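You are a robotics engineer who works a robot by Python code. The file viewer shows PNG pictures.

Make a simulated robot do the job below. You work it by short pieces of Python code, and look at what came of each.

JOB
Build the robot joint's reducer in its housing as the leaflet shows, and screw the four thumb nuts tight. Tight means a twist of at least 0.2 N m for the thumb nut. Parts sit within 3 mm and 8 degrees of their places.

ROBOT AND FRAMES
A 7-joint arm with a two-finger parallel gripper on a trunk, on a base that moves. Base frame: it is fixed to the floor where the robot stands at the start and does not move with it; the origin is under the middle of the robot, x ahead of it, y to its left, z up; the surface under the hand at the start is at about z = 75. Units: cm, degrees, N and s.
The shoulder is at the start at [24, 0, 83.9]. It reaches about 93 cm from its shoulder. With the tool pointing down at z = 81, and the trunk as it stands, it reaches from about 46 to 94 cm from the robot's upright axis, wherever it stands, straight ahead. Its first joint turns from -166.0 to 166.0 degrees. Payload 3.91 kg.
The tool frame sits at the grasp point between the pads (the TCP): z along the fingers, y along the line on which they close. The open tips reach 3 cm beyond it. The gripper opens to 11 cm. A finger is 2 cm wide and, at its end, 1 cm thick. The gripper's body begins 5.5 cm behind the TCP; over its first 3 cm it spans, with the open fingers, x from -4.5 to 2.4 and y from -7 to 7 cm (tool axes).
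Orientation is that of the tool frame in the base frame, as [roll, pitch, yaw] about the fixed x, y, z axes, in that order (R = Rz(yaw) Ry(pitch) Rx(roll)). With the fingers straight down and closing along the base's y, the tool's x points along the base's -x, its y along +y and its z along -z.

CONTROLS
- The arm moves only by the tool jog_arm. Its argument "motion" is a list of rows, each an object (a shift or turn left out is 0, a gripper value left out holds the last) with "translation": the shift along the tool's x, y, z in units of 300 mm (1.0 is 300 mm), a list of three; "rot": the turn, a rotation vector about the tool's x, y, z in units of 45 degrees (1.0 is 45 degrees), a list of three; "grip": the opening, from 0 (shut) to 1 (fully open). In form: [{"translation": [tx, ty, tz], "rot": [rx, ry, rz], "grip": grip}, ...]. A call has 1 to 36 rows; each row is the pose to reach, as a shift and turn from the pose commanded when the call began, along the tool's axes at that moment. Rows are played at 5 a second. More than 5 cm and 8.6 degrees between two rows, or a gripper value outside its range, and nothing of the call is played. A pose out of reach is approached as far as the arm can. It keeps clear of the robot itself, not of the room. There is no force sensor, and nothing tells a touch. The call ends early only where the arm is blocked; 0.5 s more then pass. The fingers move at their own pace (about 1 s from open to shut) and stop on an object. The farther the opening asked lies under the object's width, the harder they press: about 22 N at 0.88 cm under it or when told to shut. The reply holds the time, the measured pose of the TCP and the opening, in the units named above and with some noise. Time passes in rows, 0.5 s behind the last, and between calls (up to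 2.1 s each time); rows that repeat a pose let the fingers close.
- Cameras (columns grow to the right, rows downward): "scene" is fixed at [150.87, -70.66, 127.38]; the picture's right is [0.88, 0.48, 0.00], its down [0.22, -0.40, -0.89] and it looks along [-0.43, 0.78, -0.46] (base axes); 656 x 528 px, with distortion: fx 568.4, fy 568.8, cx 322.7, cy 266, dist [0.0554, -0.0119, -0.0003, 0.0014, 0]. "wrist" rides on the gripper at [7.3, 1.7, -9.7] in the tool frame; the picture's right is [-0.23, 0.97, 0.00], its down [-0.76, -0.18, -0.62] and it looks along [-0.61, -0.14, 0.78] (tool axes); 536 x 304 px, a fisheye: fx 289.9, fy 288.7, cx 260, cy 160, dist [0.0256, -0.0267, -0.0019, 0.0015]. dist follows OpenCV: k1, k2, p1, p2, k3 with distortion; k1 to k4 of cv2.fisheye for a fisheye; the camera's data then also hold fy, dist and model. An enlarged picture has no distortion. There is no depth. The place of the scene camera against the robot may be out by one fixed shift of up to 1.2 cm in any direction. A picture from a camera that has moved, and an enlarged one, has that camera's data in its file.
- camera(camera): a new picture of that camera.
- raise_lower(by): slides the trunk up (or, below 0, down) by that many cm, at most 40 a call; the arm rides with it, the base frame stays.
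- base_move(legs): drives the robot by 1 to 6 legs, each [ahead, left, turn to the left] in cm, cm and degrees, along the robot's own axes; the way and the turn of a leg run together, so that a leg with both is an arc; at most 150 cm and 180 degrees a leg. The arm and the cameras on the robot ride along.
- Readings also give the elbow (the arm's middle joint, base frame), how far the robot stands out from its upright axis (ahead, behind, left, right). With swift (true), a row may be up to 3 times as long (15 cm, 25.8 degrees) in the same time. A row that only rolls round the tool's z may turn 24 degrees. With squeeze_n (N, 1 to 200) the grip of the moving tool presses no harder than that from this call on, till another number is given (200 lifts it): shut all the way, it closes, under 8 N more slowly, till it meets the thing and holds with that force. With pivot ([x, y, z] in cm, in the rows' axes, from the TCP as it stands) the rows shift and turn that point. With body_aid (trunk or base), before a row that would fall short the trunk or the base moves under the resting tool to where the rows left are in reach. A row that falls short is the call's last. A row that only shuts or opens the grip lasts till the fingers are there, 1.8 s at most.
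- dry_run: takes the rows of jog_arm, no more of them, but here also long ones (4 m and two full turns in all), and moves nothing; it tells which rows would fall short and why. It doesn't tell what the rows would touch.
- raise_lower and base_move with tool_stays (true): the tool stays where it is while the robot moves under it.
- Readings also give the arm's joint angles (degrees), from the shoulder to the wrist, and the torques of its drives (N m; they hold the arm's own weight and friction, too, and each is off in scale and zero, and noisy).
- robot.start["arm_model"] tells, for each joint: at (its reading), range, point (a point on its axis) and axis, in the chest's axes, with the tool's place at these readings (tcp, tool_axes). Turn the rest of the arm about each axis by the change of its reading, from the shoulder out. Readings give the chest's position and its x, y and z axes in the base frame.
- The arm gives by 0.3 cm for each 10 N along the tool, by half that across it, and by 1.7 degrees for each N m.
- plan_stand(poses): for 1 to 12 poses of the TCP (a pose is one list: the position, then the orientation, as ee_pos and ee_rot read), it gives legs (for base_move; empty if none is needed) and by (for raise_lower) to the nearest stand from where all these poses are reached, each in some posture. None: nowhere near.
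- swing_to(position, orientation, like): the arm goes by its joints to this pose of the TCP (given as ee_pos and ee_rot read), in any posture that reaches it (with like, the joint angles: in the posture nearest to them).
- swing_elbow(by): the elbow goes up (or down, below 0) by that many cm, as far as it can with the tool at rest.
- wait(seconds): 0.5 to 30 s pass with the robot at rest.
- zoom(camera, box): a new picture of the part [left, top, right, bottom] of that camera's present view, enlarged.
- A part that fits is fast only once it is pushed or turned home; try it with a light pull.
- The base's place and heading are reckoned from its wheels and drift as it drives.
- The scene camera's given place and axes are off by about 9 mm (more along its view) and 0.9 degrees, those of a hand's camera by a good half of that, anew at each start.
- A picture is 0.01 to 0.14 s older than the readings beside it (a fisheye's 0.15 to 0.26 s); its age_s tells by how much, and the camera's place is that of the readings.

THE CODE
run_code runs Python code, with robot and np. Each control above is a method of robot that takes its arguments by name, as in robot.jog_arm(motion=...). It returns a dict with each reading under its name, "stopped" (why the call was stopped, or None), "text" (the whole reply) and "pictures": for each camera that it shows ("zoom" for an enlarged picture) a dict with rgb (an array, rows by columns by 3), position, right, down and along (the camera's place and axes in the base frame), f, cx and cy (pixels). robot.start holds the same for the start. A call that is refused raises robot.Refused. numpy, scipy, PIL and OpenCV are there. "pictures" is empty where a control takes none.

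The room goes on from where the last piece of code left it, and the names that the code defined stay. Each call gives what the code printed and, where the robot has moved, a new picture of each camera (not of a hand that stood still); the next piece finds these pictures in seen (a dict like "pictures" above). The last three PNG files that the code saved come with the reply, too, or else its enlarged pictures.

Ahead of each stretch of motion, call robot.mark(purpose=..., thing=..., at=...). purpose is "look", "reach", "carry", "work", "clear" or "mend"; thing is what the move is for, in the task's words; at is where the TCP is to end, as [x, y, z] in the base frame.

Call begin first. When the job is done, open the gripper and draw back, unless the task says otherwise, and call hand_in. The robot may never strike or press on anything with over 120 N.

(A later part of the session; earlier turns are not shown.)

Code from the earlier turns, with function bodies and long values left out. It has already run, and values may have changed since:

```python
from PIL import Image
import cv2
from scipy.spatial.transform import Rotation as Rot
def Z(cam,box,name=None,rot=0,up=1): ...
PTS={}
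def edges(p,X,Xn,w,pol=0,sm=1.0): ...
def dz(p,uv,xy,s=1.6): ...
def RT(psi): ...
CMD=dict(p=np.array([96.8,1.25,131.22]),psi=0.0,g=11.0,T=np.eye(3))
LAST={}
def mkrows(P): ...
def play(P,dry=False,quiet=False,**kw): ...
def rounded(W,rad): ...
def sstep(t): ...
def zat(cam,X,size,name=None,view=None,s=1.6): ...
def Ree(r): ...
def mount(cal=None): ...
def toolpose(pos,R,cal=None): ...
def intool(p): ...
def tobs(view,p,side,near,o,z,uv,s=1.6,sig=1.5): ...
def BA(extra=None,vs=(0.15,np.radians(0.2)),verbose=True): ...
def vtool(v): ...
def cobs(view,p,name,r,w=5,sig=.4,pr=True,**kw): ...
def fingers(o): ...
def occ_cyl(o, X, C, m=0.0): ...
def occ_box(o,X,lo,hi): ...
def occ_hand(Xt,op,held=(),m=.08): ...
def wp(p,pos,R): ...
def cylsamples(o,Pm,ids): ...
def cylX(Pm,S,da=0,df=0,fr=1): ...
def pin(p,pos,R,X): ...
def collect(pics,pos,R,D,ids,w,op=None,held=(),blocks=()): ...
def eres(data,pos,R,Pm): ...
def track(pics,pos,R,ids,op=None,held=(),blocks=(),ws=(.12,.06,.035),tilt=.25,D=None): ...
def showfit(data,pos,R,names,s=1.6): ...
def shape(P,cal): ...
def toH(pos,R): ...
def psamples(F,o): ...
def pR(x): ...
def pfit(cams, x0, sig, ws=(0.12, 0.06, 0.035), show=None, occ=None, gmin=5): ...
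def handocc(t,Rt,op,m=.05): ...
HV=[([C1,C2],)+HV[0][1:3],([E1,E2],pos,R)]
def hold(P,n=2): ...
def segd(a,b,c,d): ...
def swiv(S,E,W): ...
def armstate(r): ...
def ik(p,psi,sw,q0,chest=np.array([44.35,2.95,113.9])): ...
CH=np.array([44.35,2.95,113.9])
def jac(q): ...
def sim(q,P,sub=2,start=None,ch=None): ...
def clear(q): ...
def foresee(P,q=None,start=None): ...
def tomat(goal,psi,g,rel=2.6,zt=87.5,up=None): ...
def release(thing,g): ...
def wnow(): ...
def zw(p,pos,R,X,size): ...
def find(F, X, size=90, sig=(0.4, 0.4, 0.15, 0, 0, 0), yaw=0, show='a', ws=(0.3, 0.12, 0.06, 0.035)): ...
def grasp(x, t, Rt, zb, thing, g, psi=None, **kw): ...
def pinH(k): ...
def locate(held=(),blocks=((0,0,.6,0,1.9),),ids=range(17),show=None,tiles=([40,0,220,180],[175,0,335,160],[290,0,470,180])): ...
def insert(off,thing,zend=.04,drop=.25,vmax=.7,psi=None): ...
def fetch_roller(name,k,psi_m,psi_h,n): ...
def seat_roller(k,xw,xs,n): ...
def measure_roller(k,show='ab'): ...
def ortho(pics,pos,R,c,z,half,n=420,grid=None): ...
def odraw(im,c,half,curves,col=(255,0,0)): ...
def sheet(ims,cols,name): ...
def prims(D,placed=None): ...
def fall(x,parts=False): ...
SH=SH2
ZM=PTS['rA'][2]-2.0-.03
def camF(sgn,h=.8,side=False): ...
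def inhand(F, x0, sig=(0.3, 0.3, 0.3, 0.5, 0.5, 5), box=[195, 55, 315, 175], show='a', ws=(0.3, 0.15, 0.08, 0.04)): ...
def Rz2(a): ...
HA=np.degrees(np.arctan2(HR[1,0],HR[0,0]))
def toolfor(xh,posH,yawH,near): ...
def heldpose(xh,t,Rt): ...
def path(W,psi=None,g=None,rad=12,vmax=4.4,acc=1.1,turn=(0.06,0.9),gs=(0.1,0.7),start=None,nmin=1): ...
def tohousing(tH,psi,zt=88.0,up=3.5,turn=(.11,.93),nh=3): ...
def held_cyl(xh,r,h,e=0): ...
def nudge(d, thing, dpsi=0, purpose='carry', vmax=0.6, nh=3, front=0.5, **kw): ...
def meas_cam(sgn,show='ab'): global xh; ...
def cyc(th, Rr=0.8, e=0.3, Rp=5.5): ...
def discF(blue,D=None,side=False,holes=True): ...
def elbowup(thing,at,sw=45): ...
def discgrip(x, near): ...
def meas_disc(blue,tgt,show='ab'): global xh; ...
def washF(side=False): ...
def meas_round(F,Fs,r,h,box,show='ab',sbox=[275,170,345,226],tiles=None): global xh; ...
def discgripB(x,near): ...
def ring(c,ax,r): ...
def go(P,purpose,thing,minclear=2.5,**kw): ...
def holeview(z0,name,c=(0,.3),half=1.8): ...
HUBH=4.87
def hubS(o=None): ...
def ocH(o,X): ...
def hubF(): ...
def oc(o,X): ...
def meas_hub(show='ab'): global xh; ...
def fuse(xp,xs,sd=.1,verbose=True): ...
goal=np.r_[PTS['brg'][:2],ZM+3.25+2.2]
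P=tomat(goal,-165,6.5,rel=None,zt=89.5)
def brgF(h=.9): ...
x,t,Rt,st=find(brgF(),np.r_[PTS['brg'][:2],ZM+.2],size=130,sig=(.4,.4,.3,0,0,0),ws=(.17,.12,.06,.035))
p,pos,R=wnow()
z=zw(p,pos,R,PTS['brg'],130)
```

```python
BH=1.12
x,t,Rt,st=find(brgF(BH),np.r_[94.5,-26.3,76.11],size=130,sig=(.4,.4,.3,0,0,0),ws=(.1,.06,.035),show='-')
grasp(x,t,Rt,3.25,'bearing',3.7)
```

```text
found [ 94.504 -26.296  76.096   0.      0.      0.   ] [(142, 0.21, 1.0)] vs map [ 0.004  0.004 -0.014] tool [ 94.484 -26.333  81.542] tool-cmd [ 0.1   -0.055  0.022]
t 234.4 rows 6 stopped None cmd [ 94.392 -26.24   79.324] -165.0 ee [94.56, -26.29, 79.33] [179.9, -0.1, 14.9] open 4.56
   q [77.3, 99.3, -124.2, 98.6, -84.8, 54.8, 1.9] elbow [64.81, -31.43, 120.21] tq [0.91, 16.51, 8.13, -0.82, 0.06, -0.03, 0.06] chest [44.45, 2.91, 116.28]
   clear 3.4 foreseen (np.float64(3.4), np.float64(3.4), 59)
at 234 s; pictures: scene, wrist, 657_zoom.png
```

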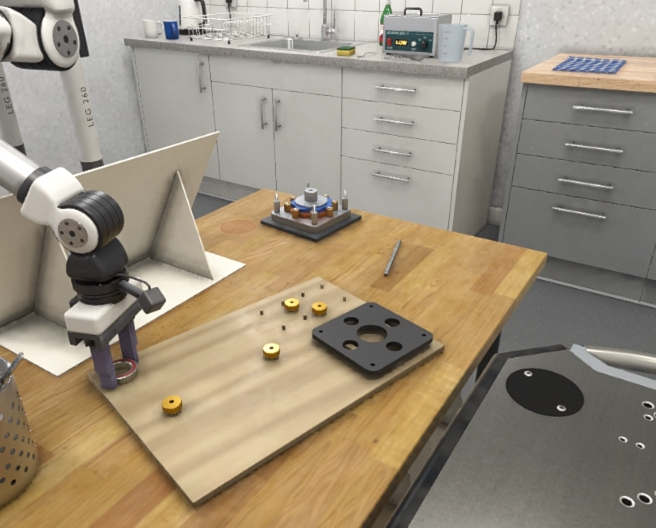

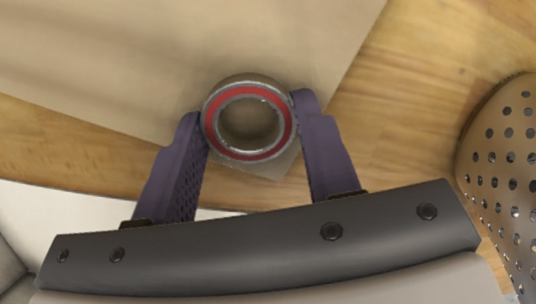

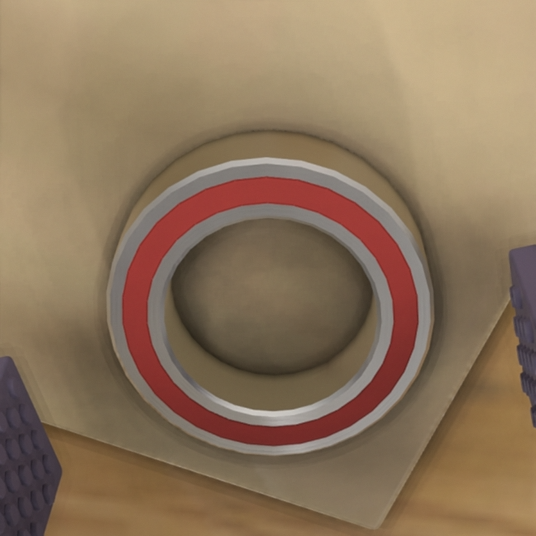

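```python
BB=[185,50,315,180]
xh=inhand(brgF(BH),np.array([0,0,-3.25,0,0,0.]),box=BB,sig=(.3,.3,.3,3,3,0),show='a',ws=(.17,.1,.06,.04))
tH,psi=toolfor(xh,[0,0,5.55],0,-150);psi=-152;th=psi+180+.15-HA;tH=np.array([0,0,5.55])-Rz2(th)@xh[:3];print(tH)
P=tohousing(tH,psi,zt=89.0);print(len(P),foresee(P))
go(P,'carry','bearing')
def brgS(): return [('c',2.125,BH,'all',0),('s',2.35,.1,1.0),('c',2.33,.03,'near',0)]
xp,xs=meas_round(brgF(BH),brgS(),2.35,BH,BB,sbox=[275,160,345,216]);fuse(xp,xs)
```

```text
in hand [ 0.002  0.025 -3.188  0.245 -0.005  0.   ] [(142, 0.19, 1.0)]
[ 0.015 -0.021  8.738]
25 (np.float64(3.8), np.float64(11.0), 67, array([   3.,  101., -113.,  103.,  -84.,   65.,   68.]))
t 239.5 rows 25 stopped None cmd [89.719 37.416 86.61 ] -152.0 ee [89.87, 37.46, 86.59] [179.8, 0.1, 27.8] open 4.56
   q [3.1, 99.7, -112.5, 102.5, -84.8, 66.2, 68.7] elbow [89.93, 3.95, 121.18] tq [0.5, 17.09, 8.55, -0.57, -0.01, -0.01, 0.02] chest [44.15, 2.84, 116.6]
   clear 10.5 foreseen (np.float64(3.8), np.float64(11.0), 67)
  in hand [ 0.004  0.025 -3.187  0.237 -0.008  0.   ] [(142, 0.18, 1.0)]
  housing fit (385, 0.4, 0.88) tool in H [0.067 0.032 8.594] [179.81    0.278  38.436] vs readings [ 0.008  0.012 -0.083] vs cmd [ 0.211  0.092 -0.144]
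part in H, by wrist [ 0.049  0.036  5.408 -0.131  0.241  0.   ]
scene minus wrist [ 0.058 -0.073] [(79, 0.24, 0.9)]
fused [0.098 0.058 5.479] res [ 0.116  0.339 -0.896 -0.399 -0.045]
at 240 s; pictures: scene, wrist, a.png, b.png
```

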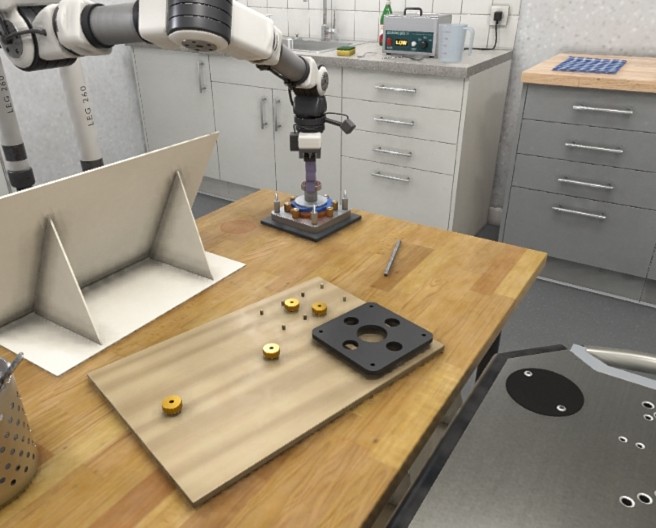

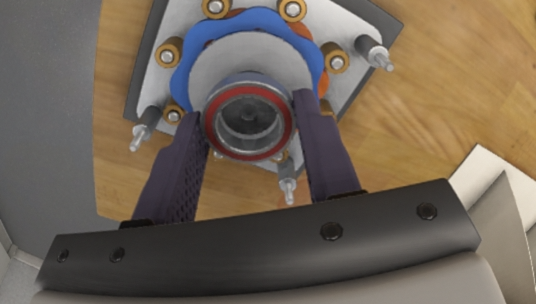

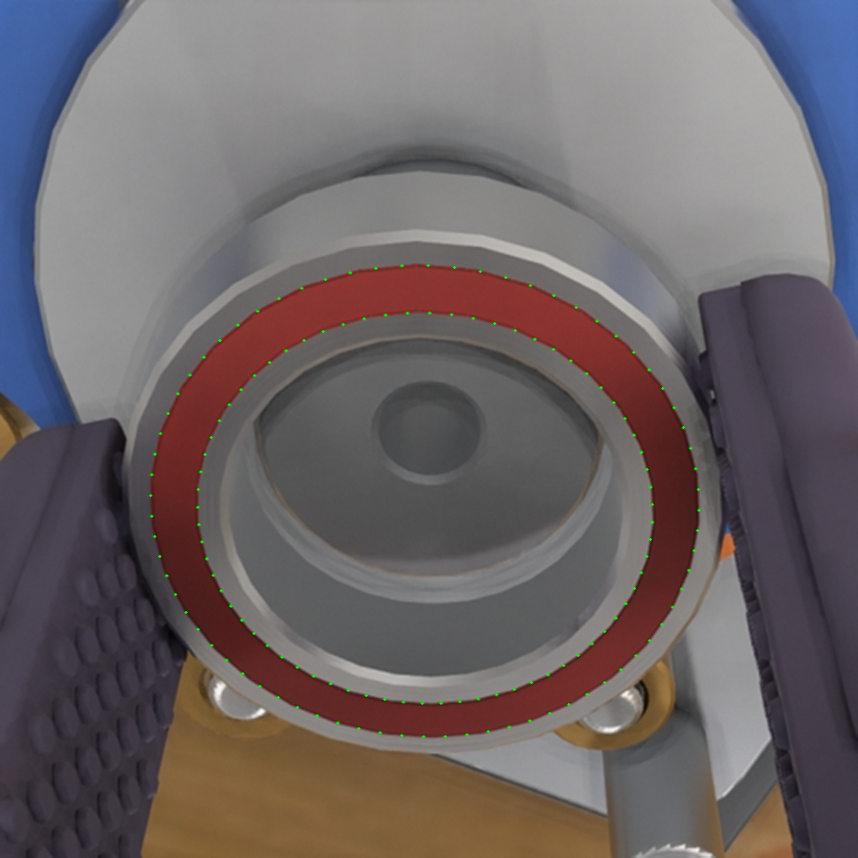

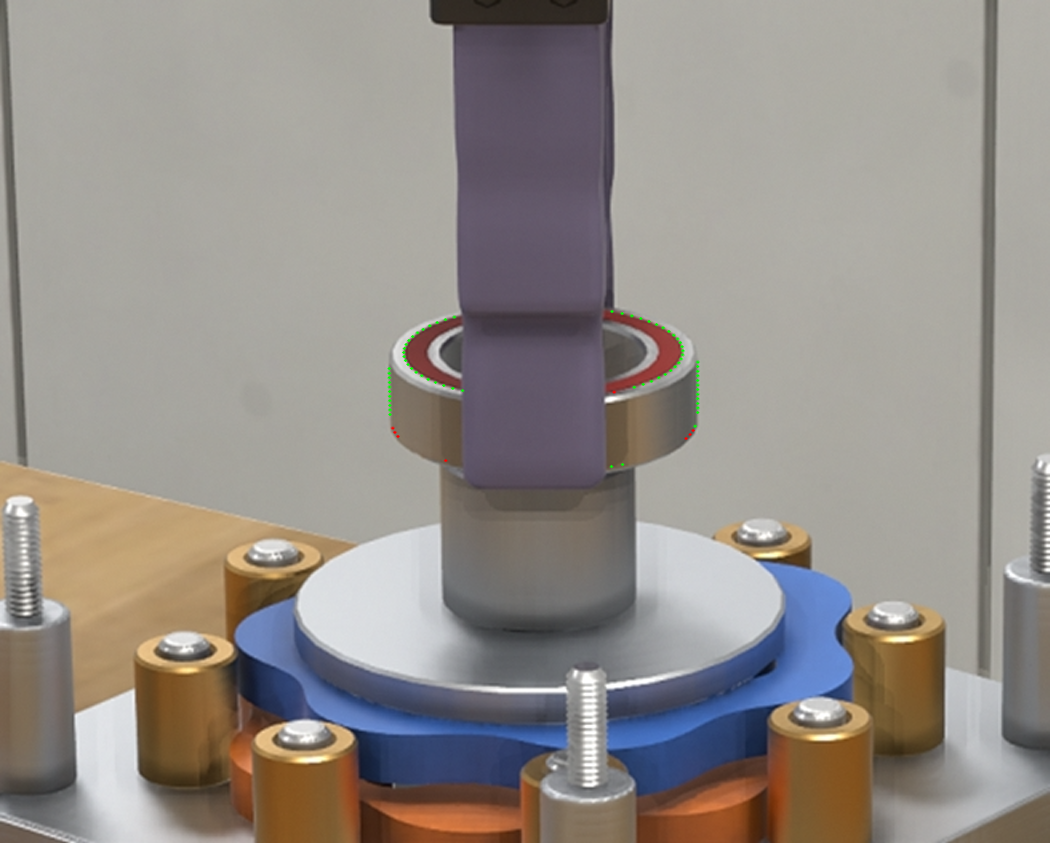

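```python
p,pos,R=wnow();pos,R=HV[-1][1],HV[-1][2];zq=Z('wrist',[170,15,330,175]);zs=Z('scene',[275,160,345,216])
t,Rt=toolpose(pos,R);hoc=handocc(t,Rt,LAST['opening'],.05)
ocb=lambda o,X: hoc(o,X)|(occ_cyl(o,X,(xp[0],xp[1],2.38,xp[2],xp[2]+1.15))&(np.hypot(X[:,0],X[:,1])>1))
Fw=[('c',.48,HUBH,'all',0),('c',3.78,2.39,'far',0),('c',3.75,2.42,'near',0)];Fs=[('s',1.5,2.6,4.2),('c',3.725,2.45,'far',0),('s',3.78,1.98,2.35)]
xhub,s_=pfit([(zq,pos,R,Fw,1),(zs,*SH,Fs,1)],np.array([0,0,.12,0,0,0]),[.1,.1,.1,0,0,0],occ=ocb,show='ab',ws=(.1,.06,.04));print(xhub,s_)
```

```text
[0.02  0.011 0.136 0.    0.    0.   ] [(48, 0.77, 0.75), (57, 0.23, 0.98)]
at 240 s; pictures: a.png, b.png
```

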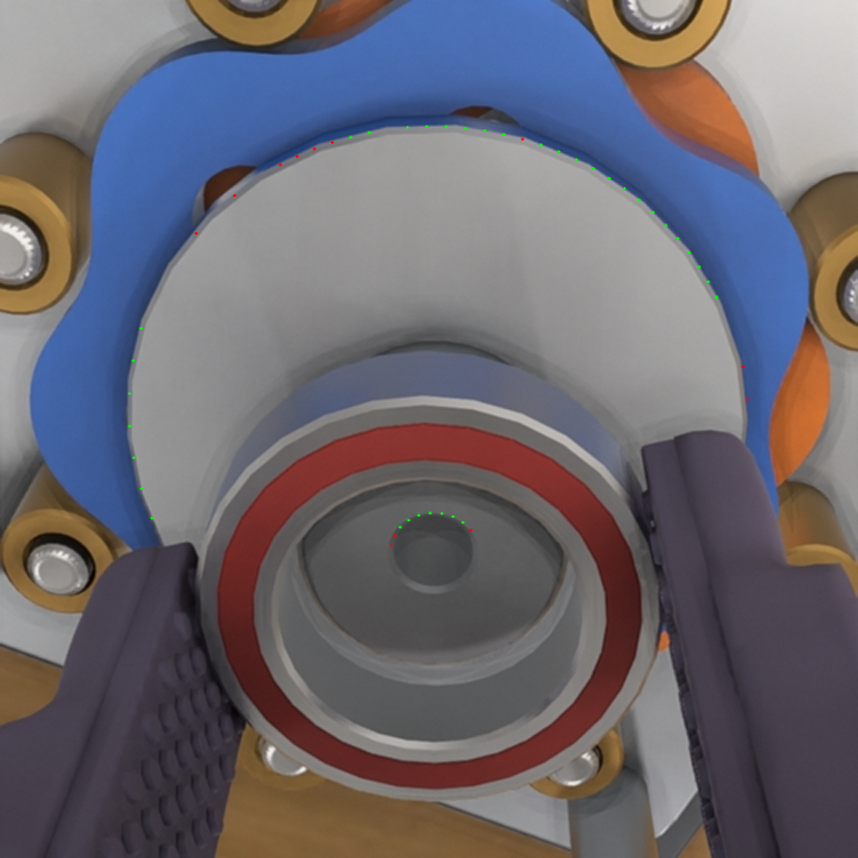

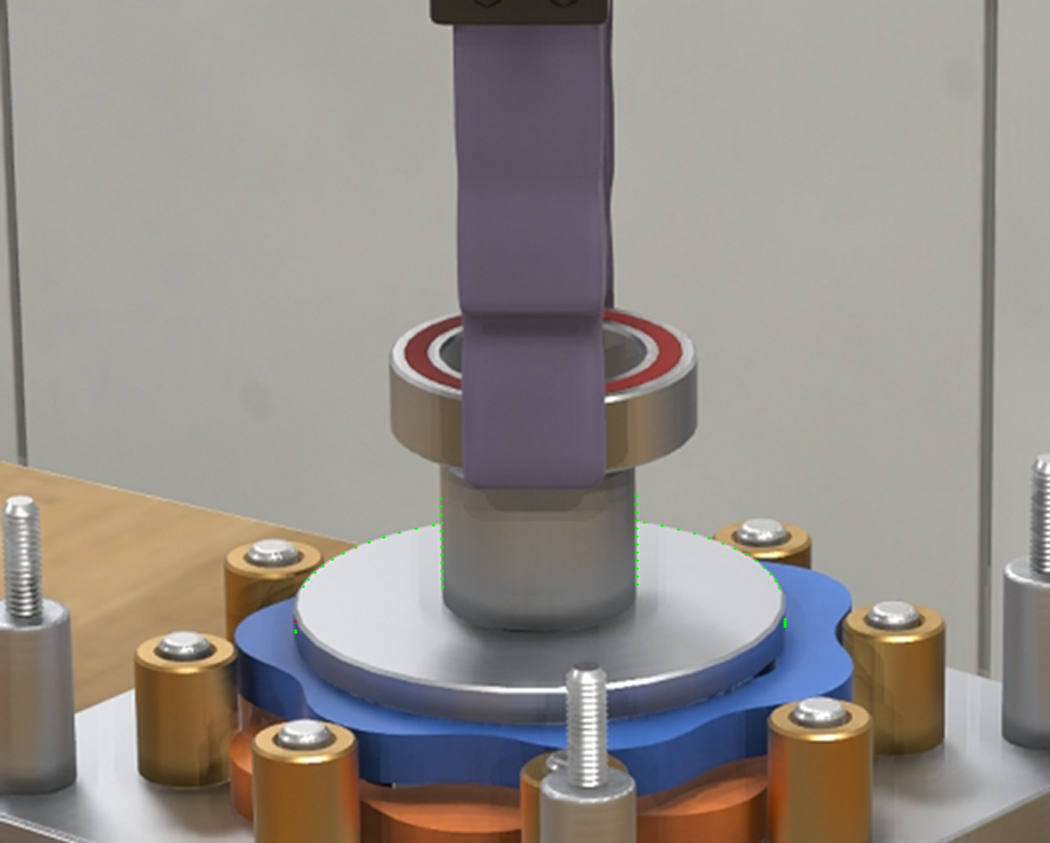

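```python
nudge([-.06,-.035,-.85],'bearing',vmax=.22,front=.3)
xp,xs=meas_round(brgF(BH),brgS(),2.35,BH,BB,sbox=[275,160,345,216]);fuse(xp,xs)
```

```text
t 241.2 rows 8 stopped None cmd [89.654 37.393 85.76 ] -152.0 ee [89.79, 37.38, 85.81] [179.8, 0.1, 27.8] open 4.56
   q [2.9, 99.1, -113.1, 102.5, -85.6, 65.7, 69.0] elbow [90.23, 4.34, 121.27] tq [0.89, 16.23, 9.12, -1.01, 0.01, -0.03, 0.08] chest [44.15, 2.84, 116.6]
   clear 10.2 foreseen (np.float64(10.1), np.float64(10.1), 68)
  in hand [ 0.004  0.025 -3.187  0.23  -0.006  0.   ] [(142, 0.19, 1.0)]
  housing fit (353, 0.44, 0.89) tool in H [-0.011 -0.054  7.837] [179.779   0.385  38.439] vs readings [0.114 0.107 0.009] vs cmd [ 0.184  0.045 -0.051]
part in H, by wrist [-0.032 -0.055  4.65  -0.228  0.303  0.   ]
scene minus wrist [ 0.053 -0.058] [(80, 0.24, 0.88)]
fused [ 0.011 -0.036  4.71 ] res [ 0.106  0.391 -0.76  -0.423 -0.114]
at 241 s; pictures: scene, wrist, a.png, b.png
```

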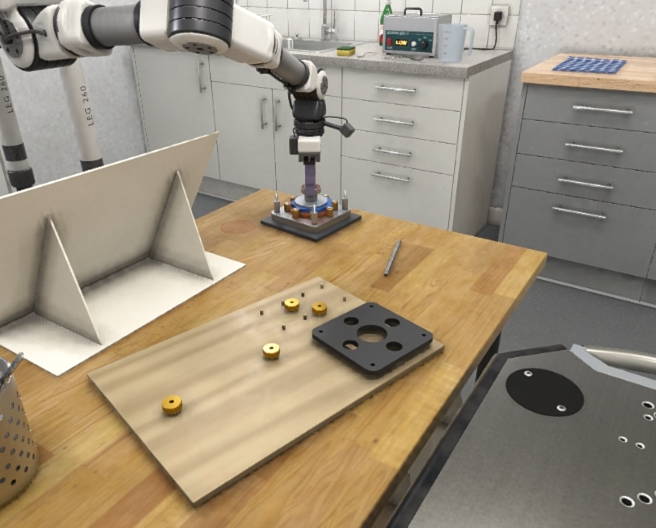

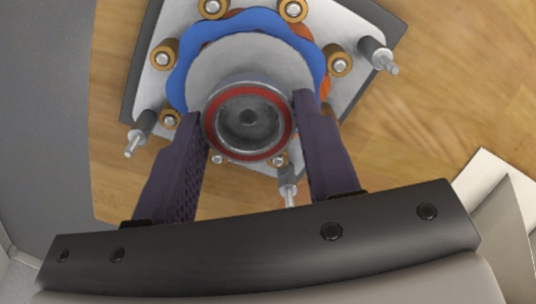

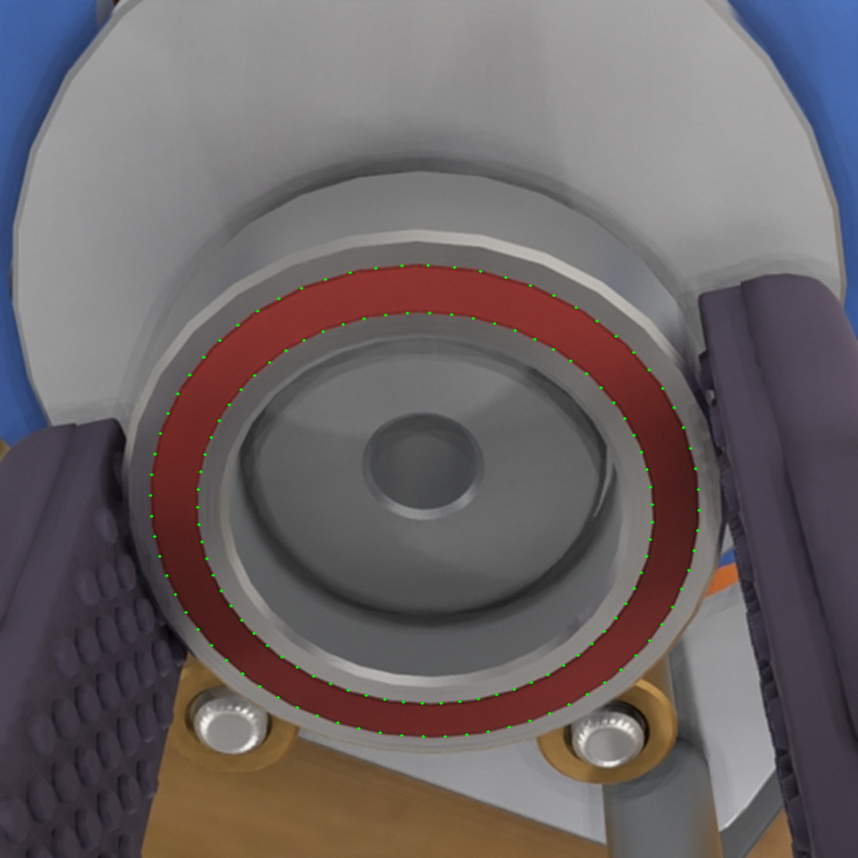

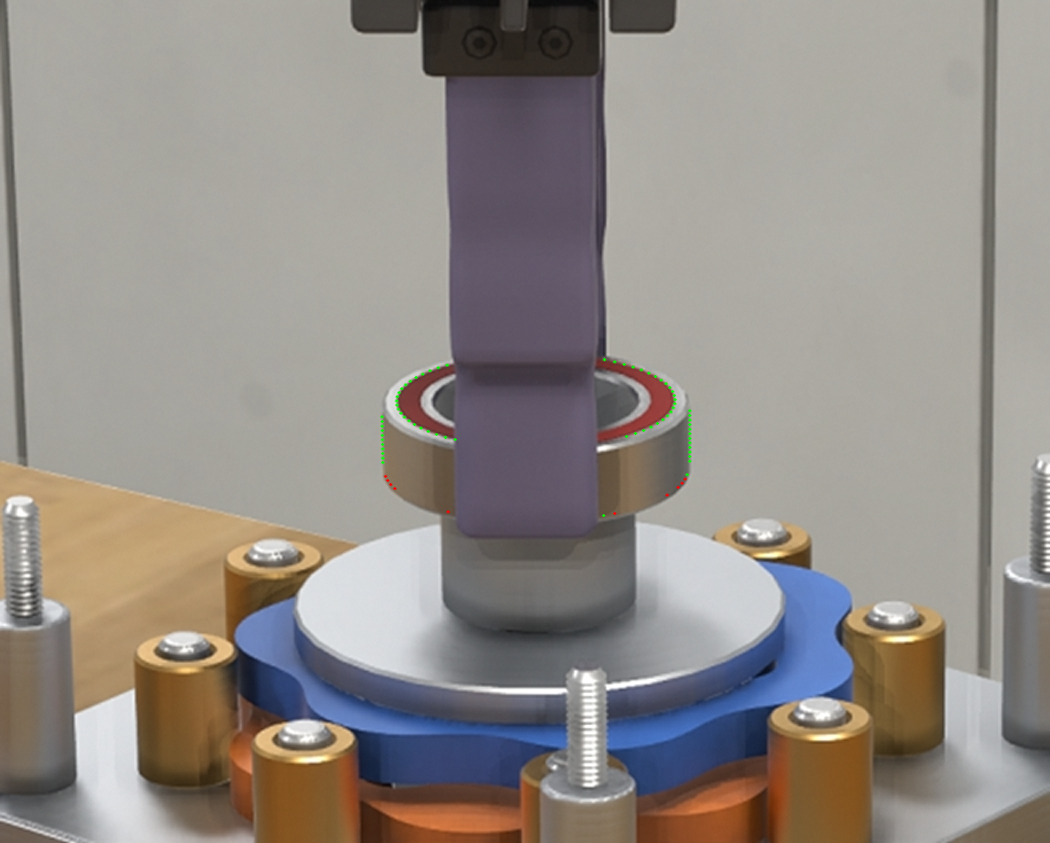

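```python
nudge([.0,.025,-2.1],'bearing',vmax=.35,front=.3)
xp,xs=meas_round(brgF(BH),brgS(),2.35,BH,BB,sbox=[275,165,345,221]);fuse(xp,xs)
```

```text
t 243.5 rows 11 stopped None cmd [89.658 37.418 83.66 ] -152.0 ee [89.93, 37.4, 83.63] [179.9, 0.0, 27.8] open 4.56
   q [2.1, 97.3, -114.9, 101.3, -87.4, 64.4, 69.3] elbow [90.42, 4.9, 119.72] tq [0.25, 15.62, 7.66, 0.24, 0.06, -0.12, -0.03] chest [44.14, 2.83, 116.61]
   clear 9.0 foreseen (np.float64(9.0), np.float64(9.0), 68)
  in hand [ 0.001  0.026 -3.184  0.314 -0.048  0.   ] [(99, 0.19, 0.97)]
  housing fit (287, 0.38, 0.85) tool in H [-0.031  0.01   5.755] [179.675   0.221  38.418] vs readings [ 0.021  0.168 -0.08 ] vs cmd [ 0.172  0.087 -0.034]
part in H, by wrist [-0.044  0.009  2.571 -0.116  0.128  0.   ]
scene minus wrist [ 0.062 -0.079] [(78, 0.23, 0.81)]
fused [0.01  0.033 2.652] res [ 0.123  0.277 -1.009 -0.364  0.026]
at 244 s; pictures: scene, wrist, a.png, b.png
```

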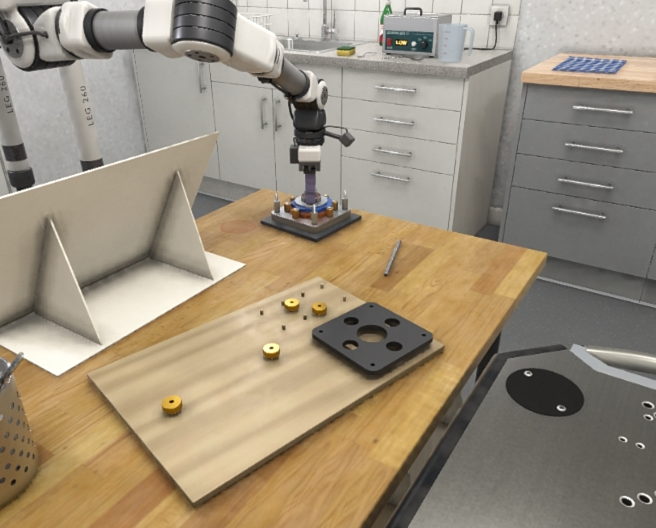

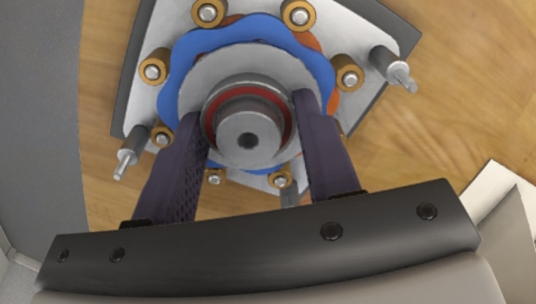

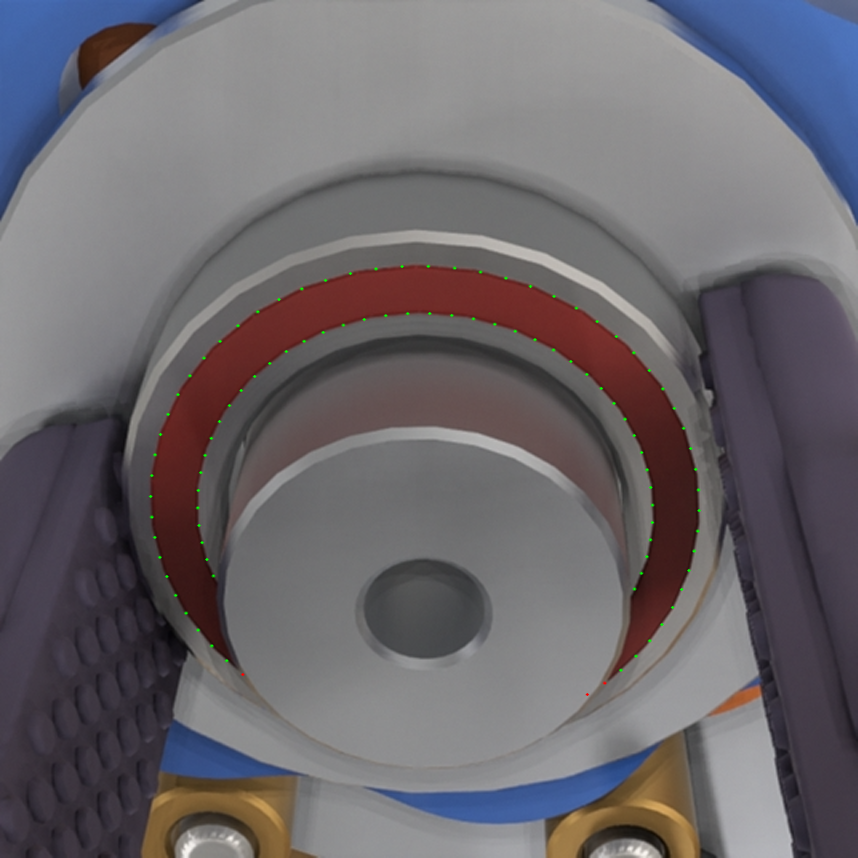

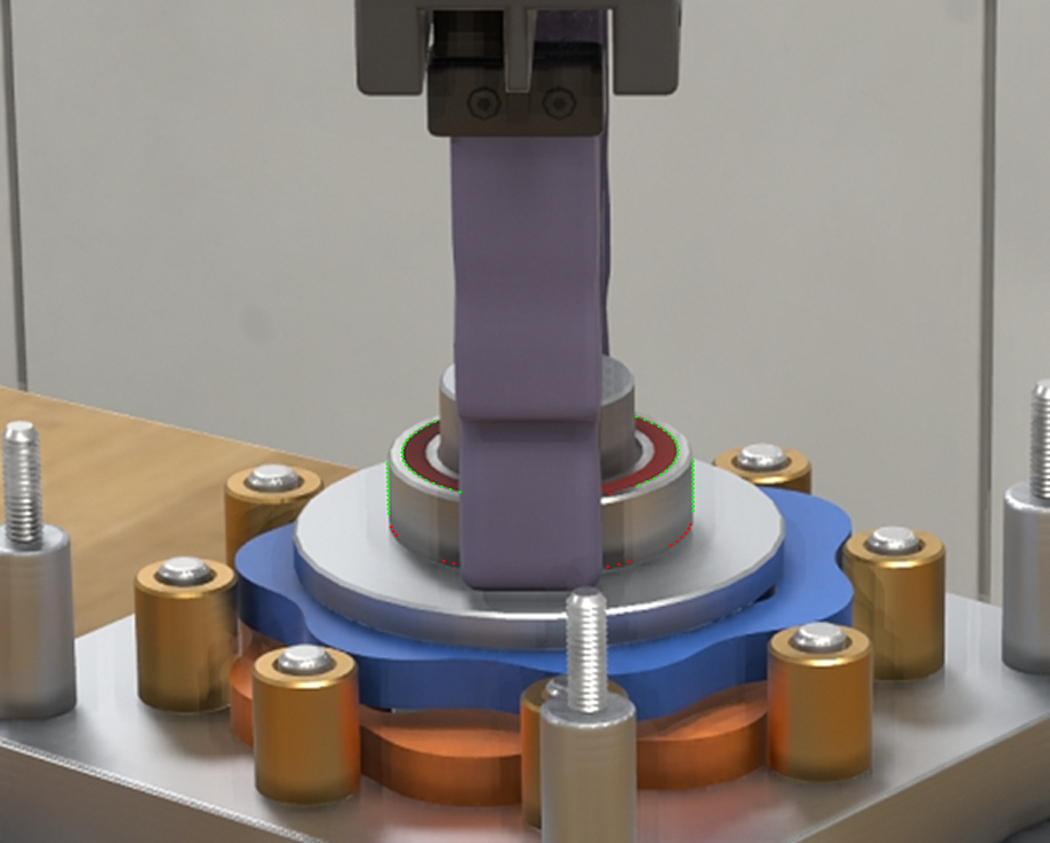

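```python
C4=np.array([PTS['c%d'%i] for i in range(4)]);cc=C4.mean(0);print(C4,cc)
goal=np.r_[cc[:2],cc[2]+1.3+3]
a=CMD['p'].copy();CH[:]=LAST['chest position']
def tocover(): return hold(path([np.r_[a[:2],89.5],np.r_[goal[:2],87],goal],psi=-110.6,g=8.24,rad=[3.2,4],start=(a,CMD['psi'],5.8),turn=(.15,.85),gs=(.25,.7)),2)
P=tocover();P2=P+[(goal-[0,0,2],-110.6,8.24)];print(len(P),foresee(P2),play(P2,dry=True))
Z('scene',[300,285,450,395],'a',0,1.6);
```

```text
[[115.587  -5.46   77.832]
 [119.506   5.023  77.827]
 [129.988   1.112  77.831]
 [126.067  -9.369  77.836]] [122.787  -2.174  77.832]
20 (np.float64(4.1), np.float64(4.1), 73, array([  21.,   83., -110.,   35.,  -77.,   72.,  -56.])) every row is in reach
at 244 s; pictures: scene, wrist, a.png
```

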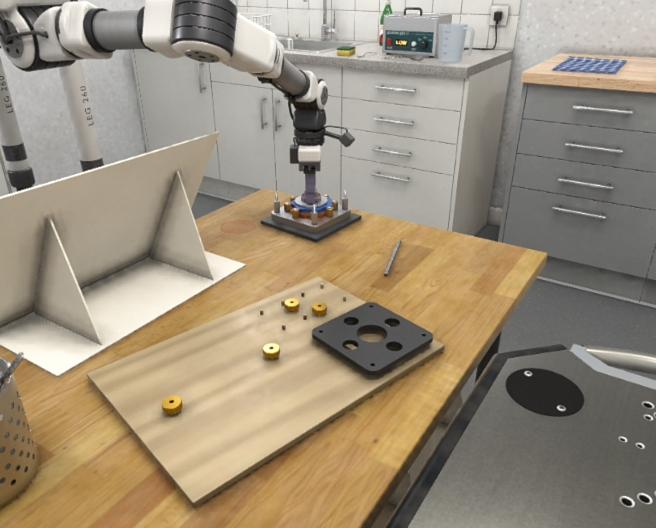

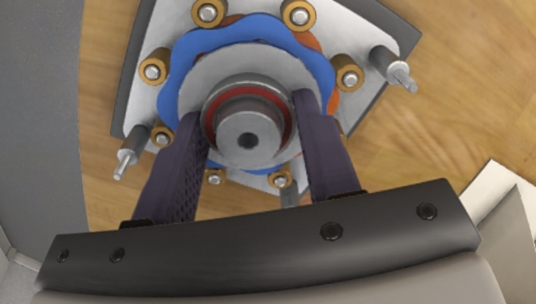

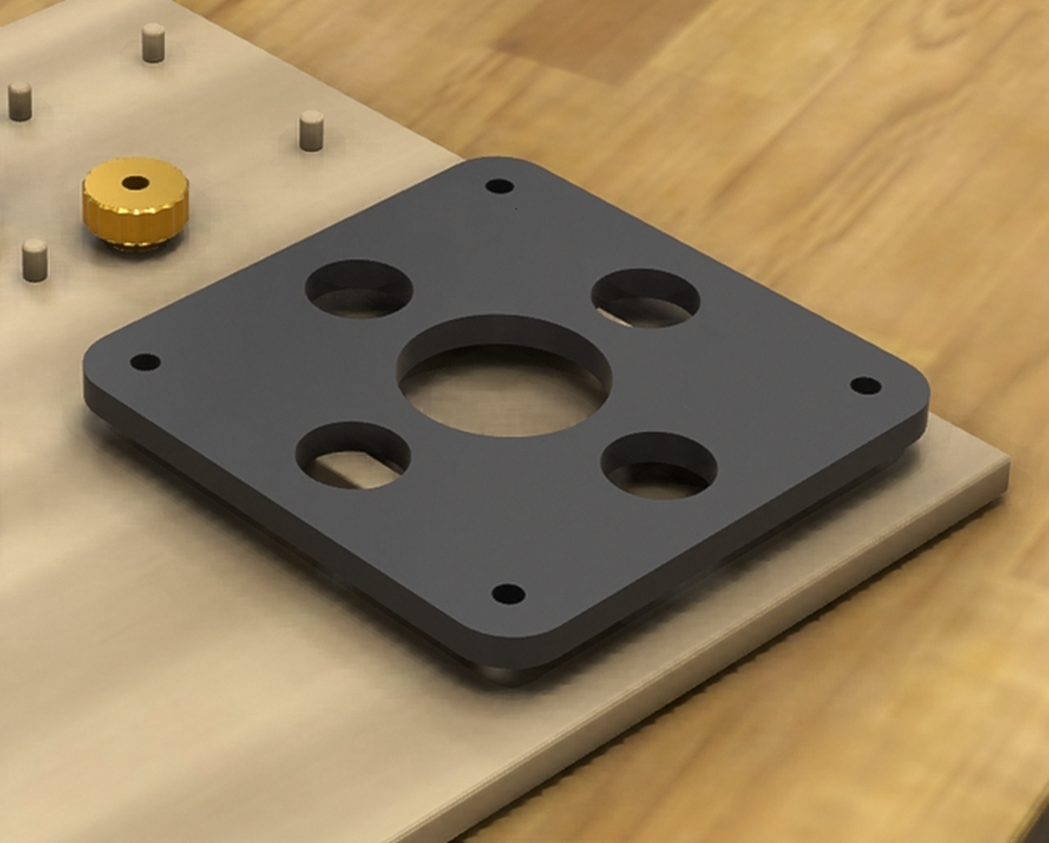

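```python
release('bearing',5.8)
a=CMD['p'].copy();P=tocover()
go(P,'reach','cover')
Z('wrist',[90,0,420,190],'a',0,1.6);Z('scene',[300,270,450,390],'b',0,1.6);Z('scene',[275,175,345,231],'c',0,1.6);
```

```text
t 248.4 rows 20 stopped None cmd [122.787  -2.174  82.132] -110.6 ee [122.95, -2.14, 82.21] [-180.0, 0.3, 69.2] open 8.17
   q [22.9, 85.0, -110.1, 39.3, -77.5, 73.5, -53.8] elbow [88.66, -8.0, 112.15] tq [1.14, 22.91, 5.33, -1.33, -0.08, -0.14, 0.15] chest [44.14, 2.83, 116.6]
   clear 5.3 foreseen (np.float64(5.3), np.float64(5.3), 72)
at 248 s; pictures: scene, wrist, a.png, b.png, c.png
```

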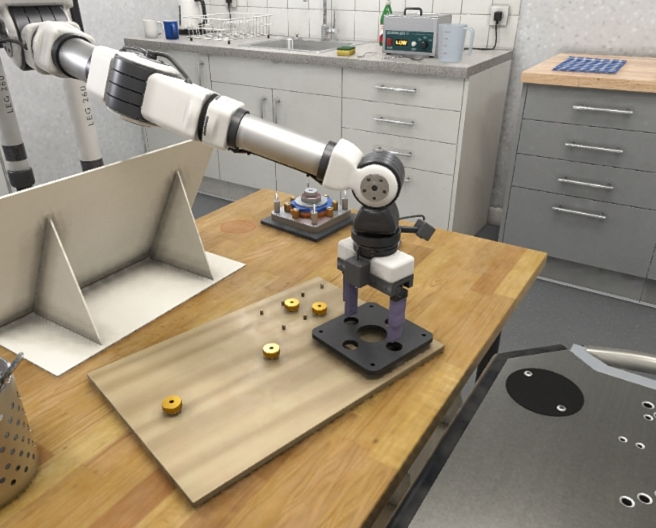

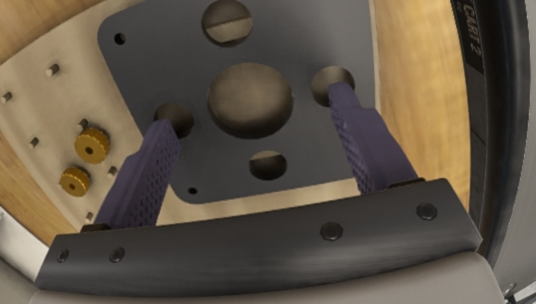

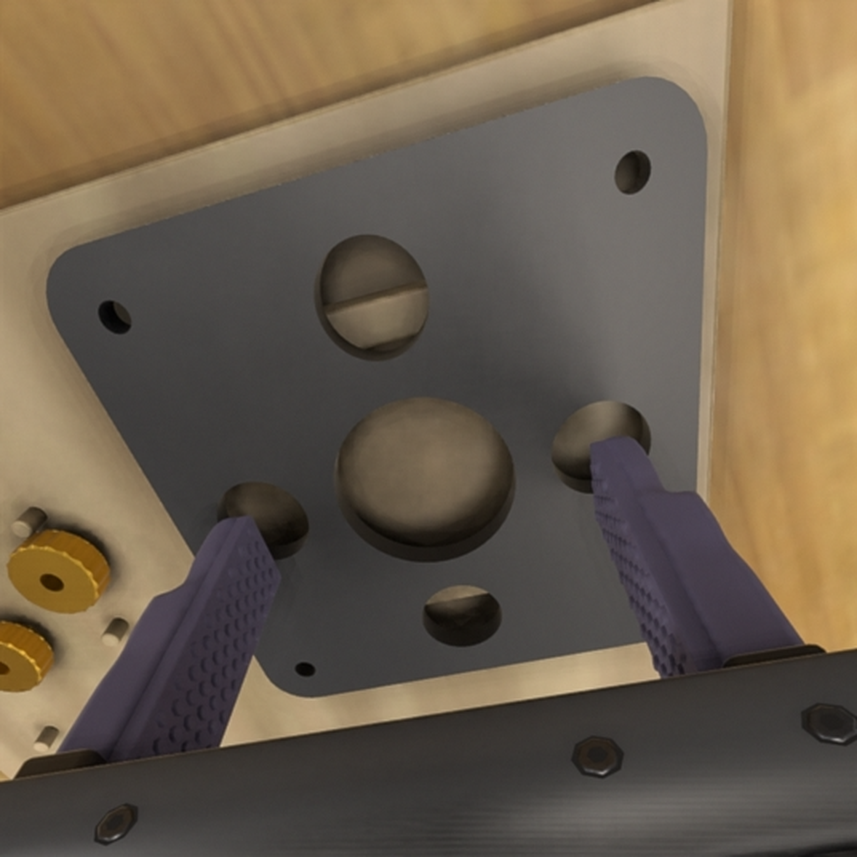

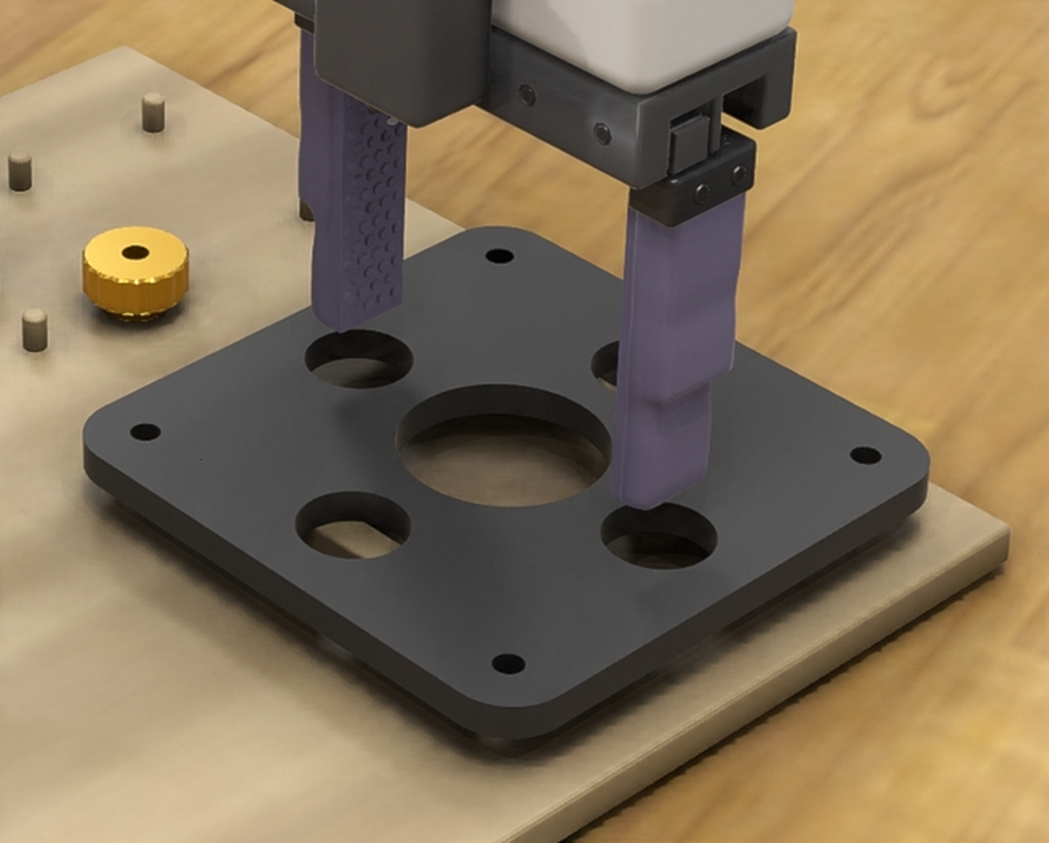

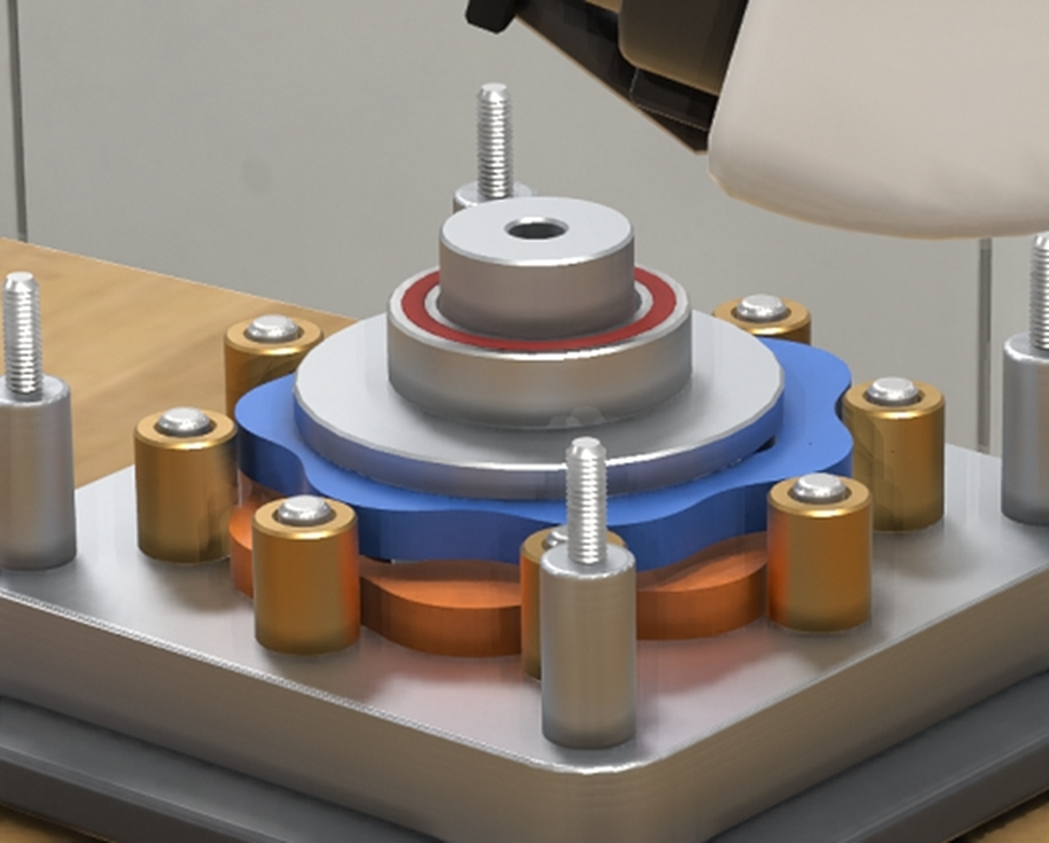

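```python
CT=.8;RW=4.62
def covF(rw=1.25,rc=2.4,rh=.34):
    return [('c',rc,CT,'all',0)]+[('c',rw,CT,'all',0,a*RW,b*RW) for a,b in((1,0),(0,1),(-1,0),(0,-1))]+[('c',rh,CT,'all',0,a*5.6,b*5.6) for a in(1,-1) for b in(1,-1)]
p,pos,R=wnow();t,Rt=toolpose(pos,R);CTL=([95,10,245,160],[180,0,330,150],[250,0,400,150],[165,100,315,250])
zz=[Z('wrist',b) for b in CTL];oc=handocc(t,Rt,LAST['opening'],.1)
x,st=pfit([(z,pos,R,covF(),1) for z in zz],np.r_[cc[:2],cc[2]-CT,0,0,69.4],(.4,.4,.3,.5,.5,2),ws=(.25,.12,.06,.04),occ=oc,show='ab-c',gmin=3);print(x,st,t,Rot.from_matrix(Rt).as_euler('xyz',degrees=True))
for f in covF():
    c=np.array(list(f[5:7]) if len(f)>5 else [0,0.]);X=x[:3]+pR(x)@np.r_[c,CT];best=[]
    for dr in (-.04,-.02,0,.02,.04):
        try:
            y,s=pfit([(z,pos,R,[('c',f[1]+dr,0,'all',0)],1) for z in zz],np.r_[X,0,0,0],(.2,.2,0,0,0,0),ws=(.07,.05),occ=oc,gmin=3)
            s=[a for a in s if a];best.append((sum(a[0]*a[1] for a in s)/sum(a[0] for a in s),f[1]+dr,(pR(x).T@(y[:3]-x[:3]))[:2]))
        except Exception as e: pass
    print(c,min(best,key=lambda a:a[0]) if best else None)
```

```text
[122.887  -2.084  76.982   0.228   0.143  69.35 ] [(118, 0.25, 0.88), (159, 0.21, 0.97), (77, 0.18, 0.95), (134, 0.26, 0.96)] [122.87   -2.118  82.153] [-179.98     0.174   69.156]
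[0. 0.] (0.14953488372093024, 2.4, array([0.002, 0.001]))
[4.62 0.  ] (0.11213483146067416, 1.25, array([4.617, 0.002]))
[0.   4.62] (0.11038461538461537, 1.25, array([0.004, 4.613]))
[-4.62  0.  ] (0.07, 1.25, array([-4.613, -0.004]))
[ 0.   -4.62] (0.07793103448275863, 1.25, array([-0.001, -4.617]))
[5.6 5.6] (0.34, 0.34, array([5.62 , 5.616]))
[ 5.6 -5.6] None
[-5.6  5.6] (0.07, 0.34, array([-5.617,  5.613]))
[-5.6 -5.6] None
at 248 s; pictures: a.png, b.png, c.png
```

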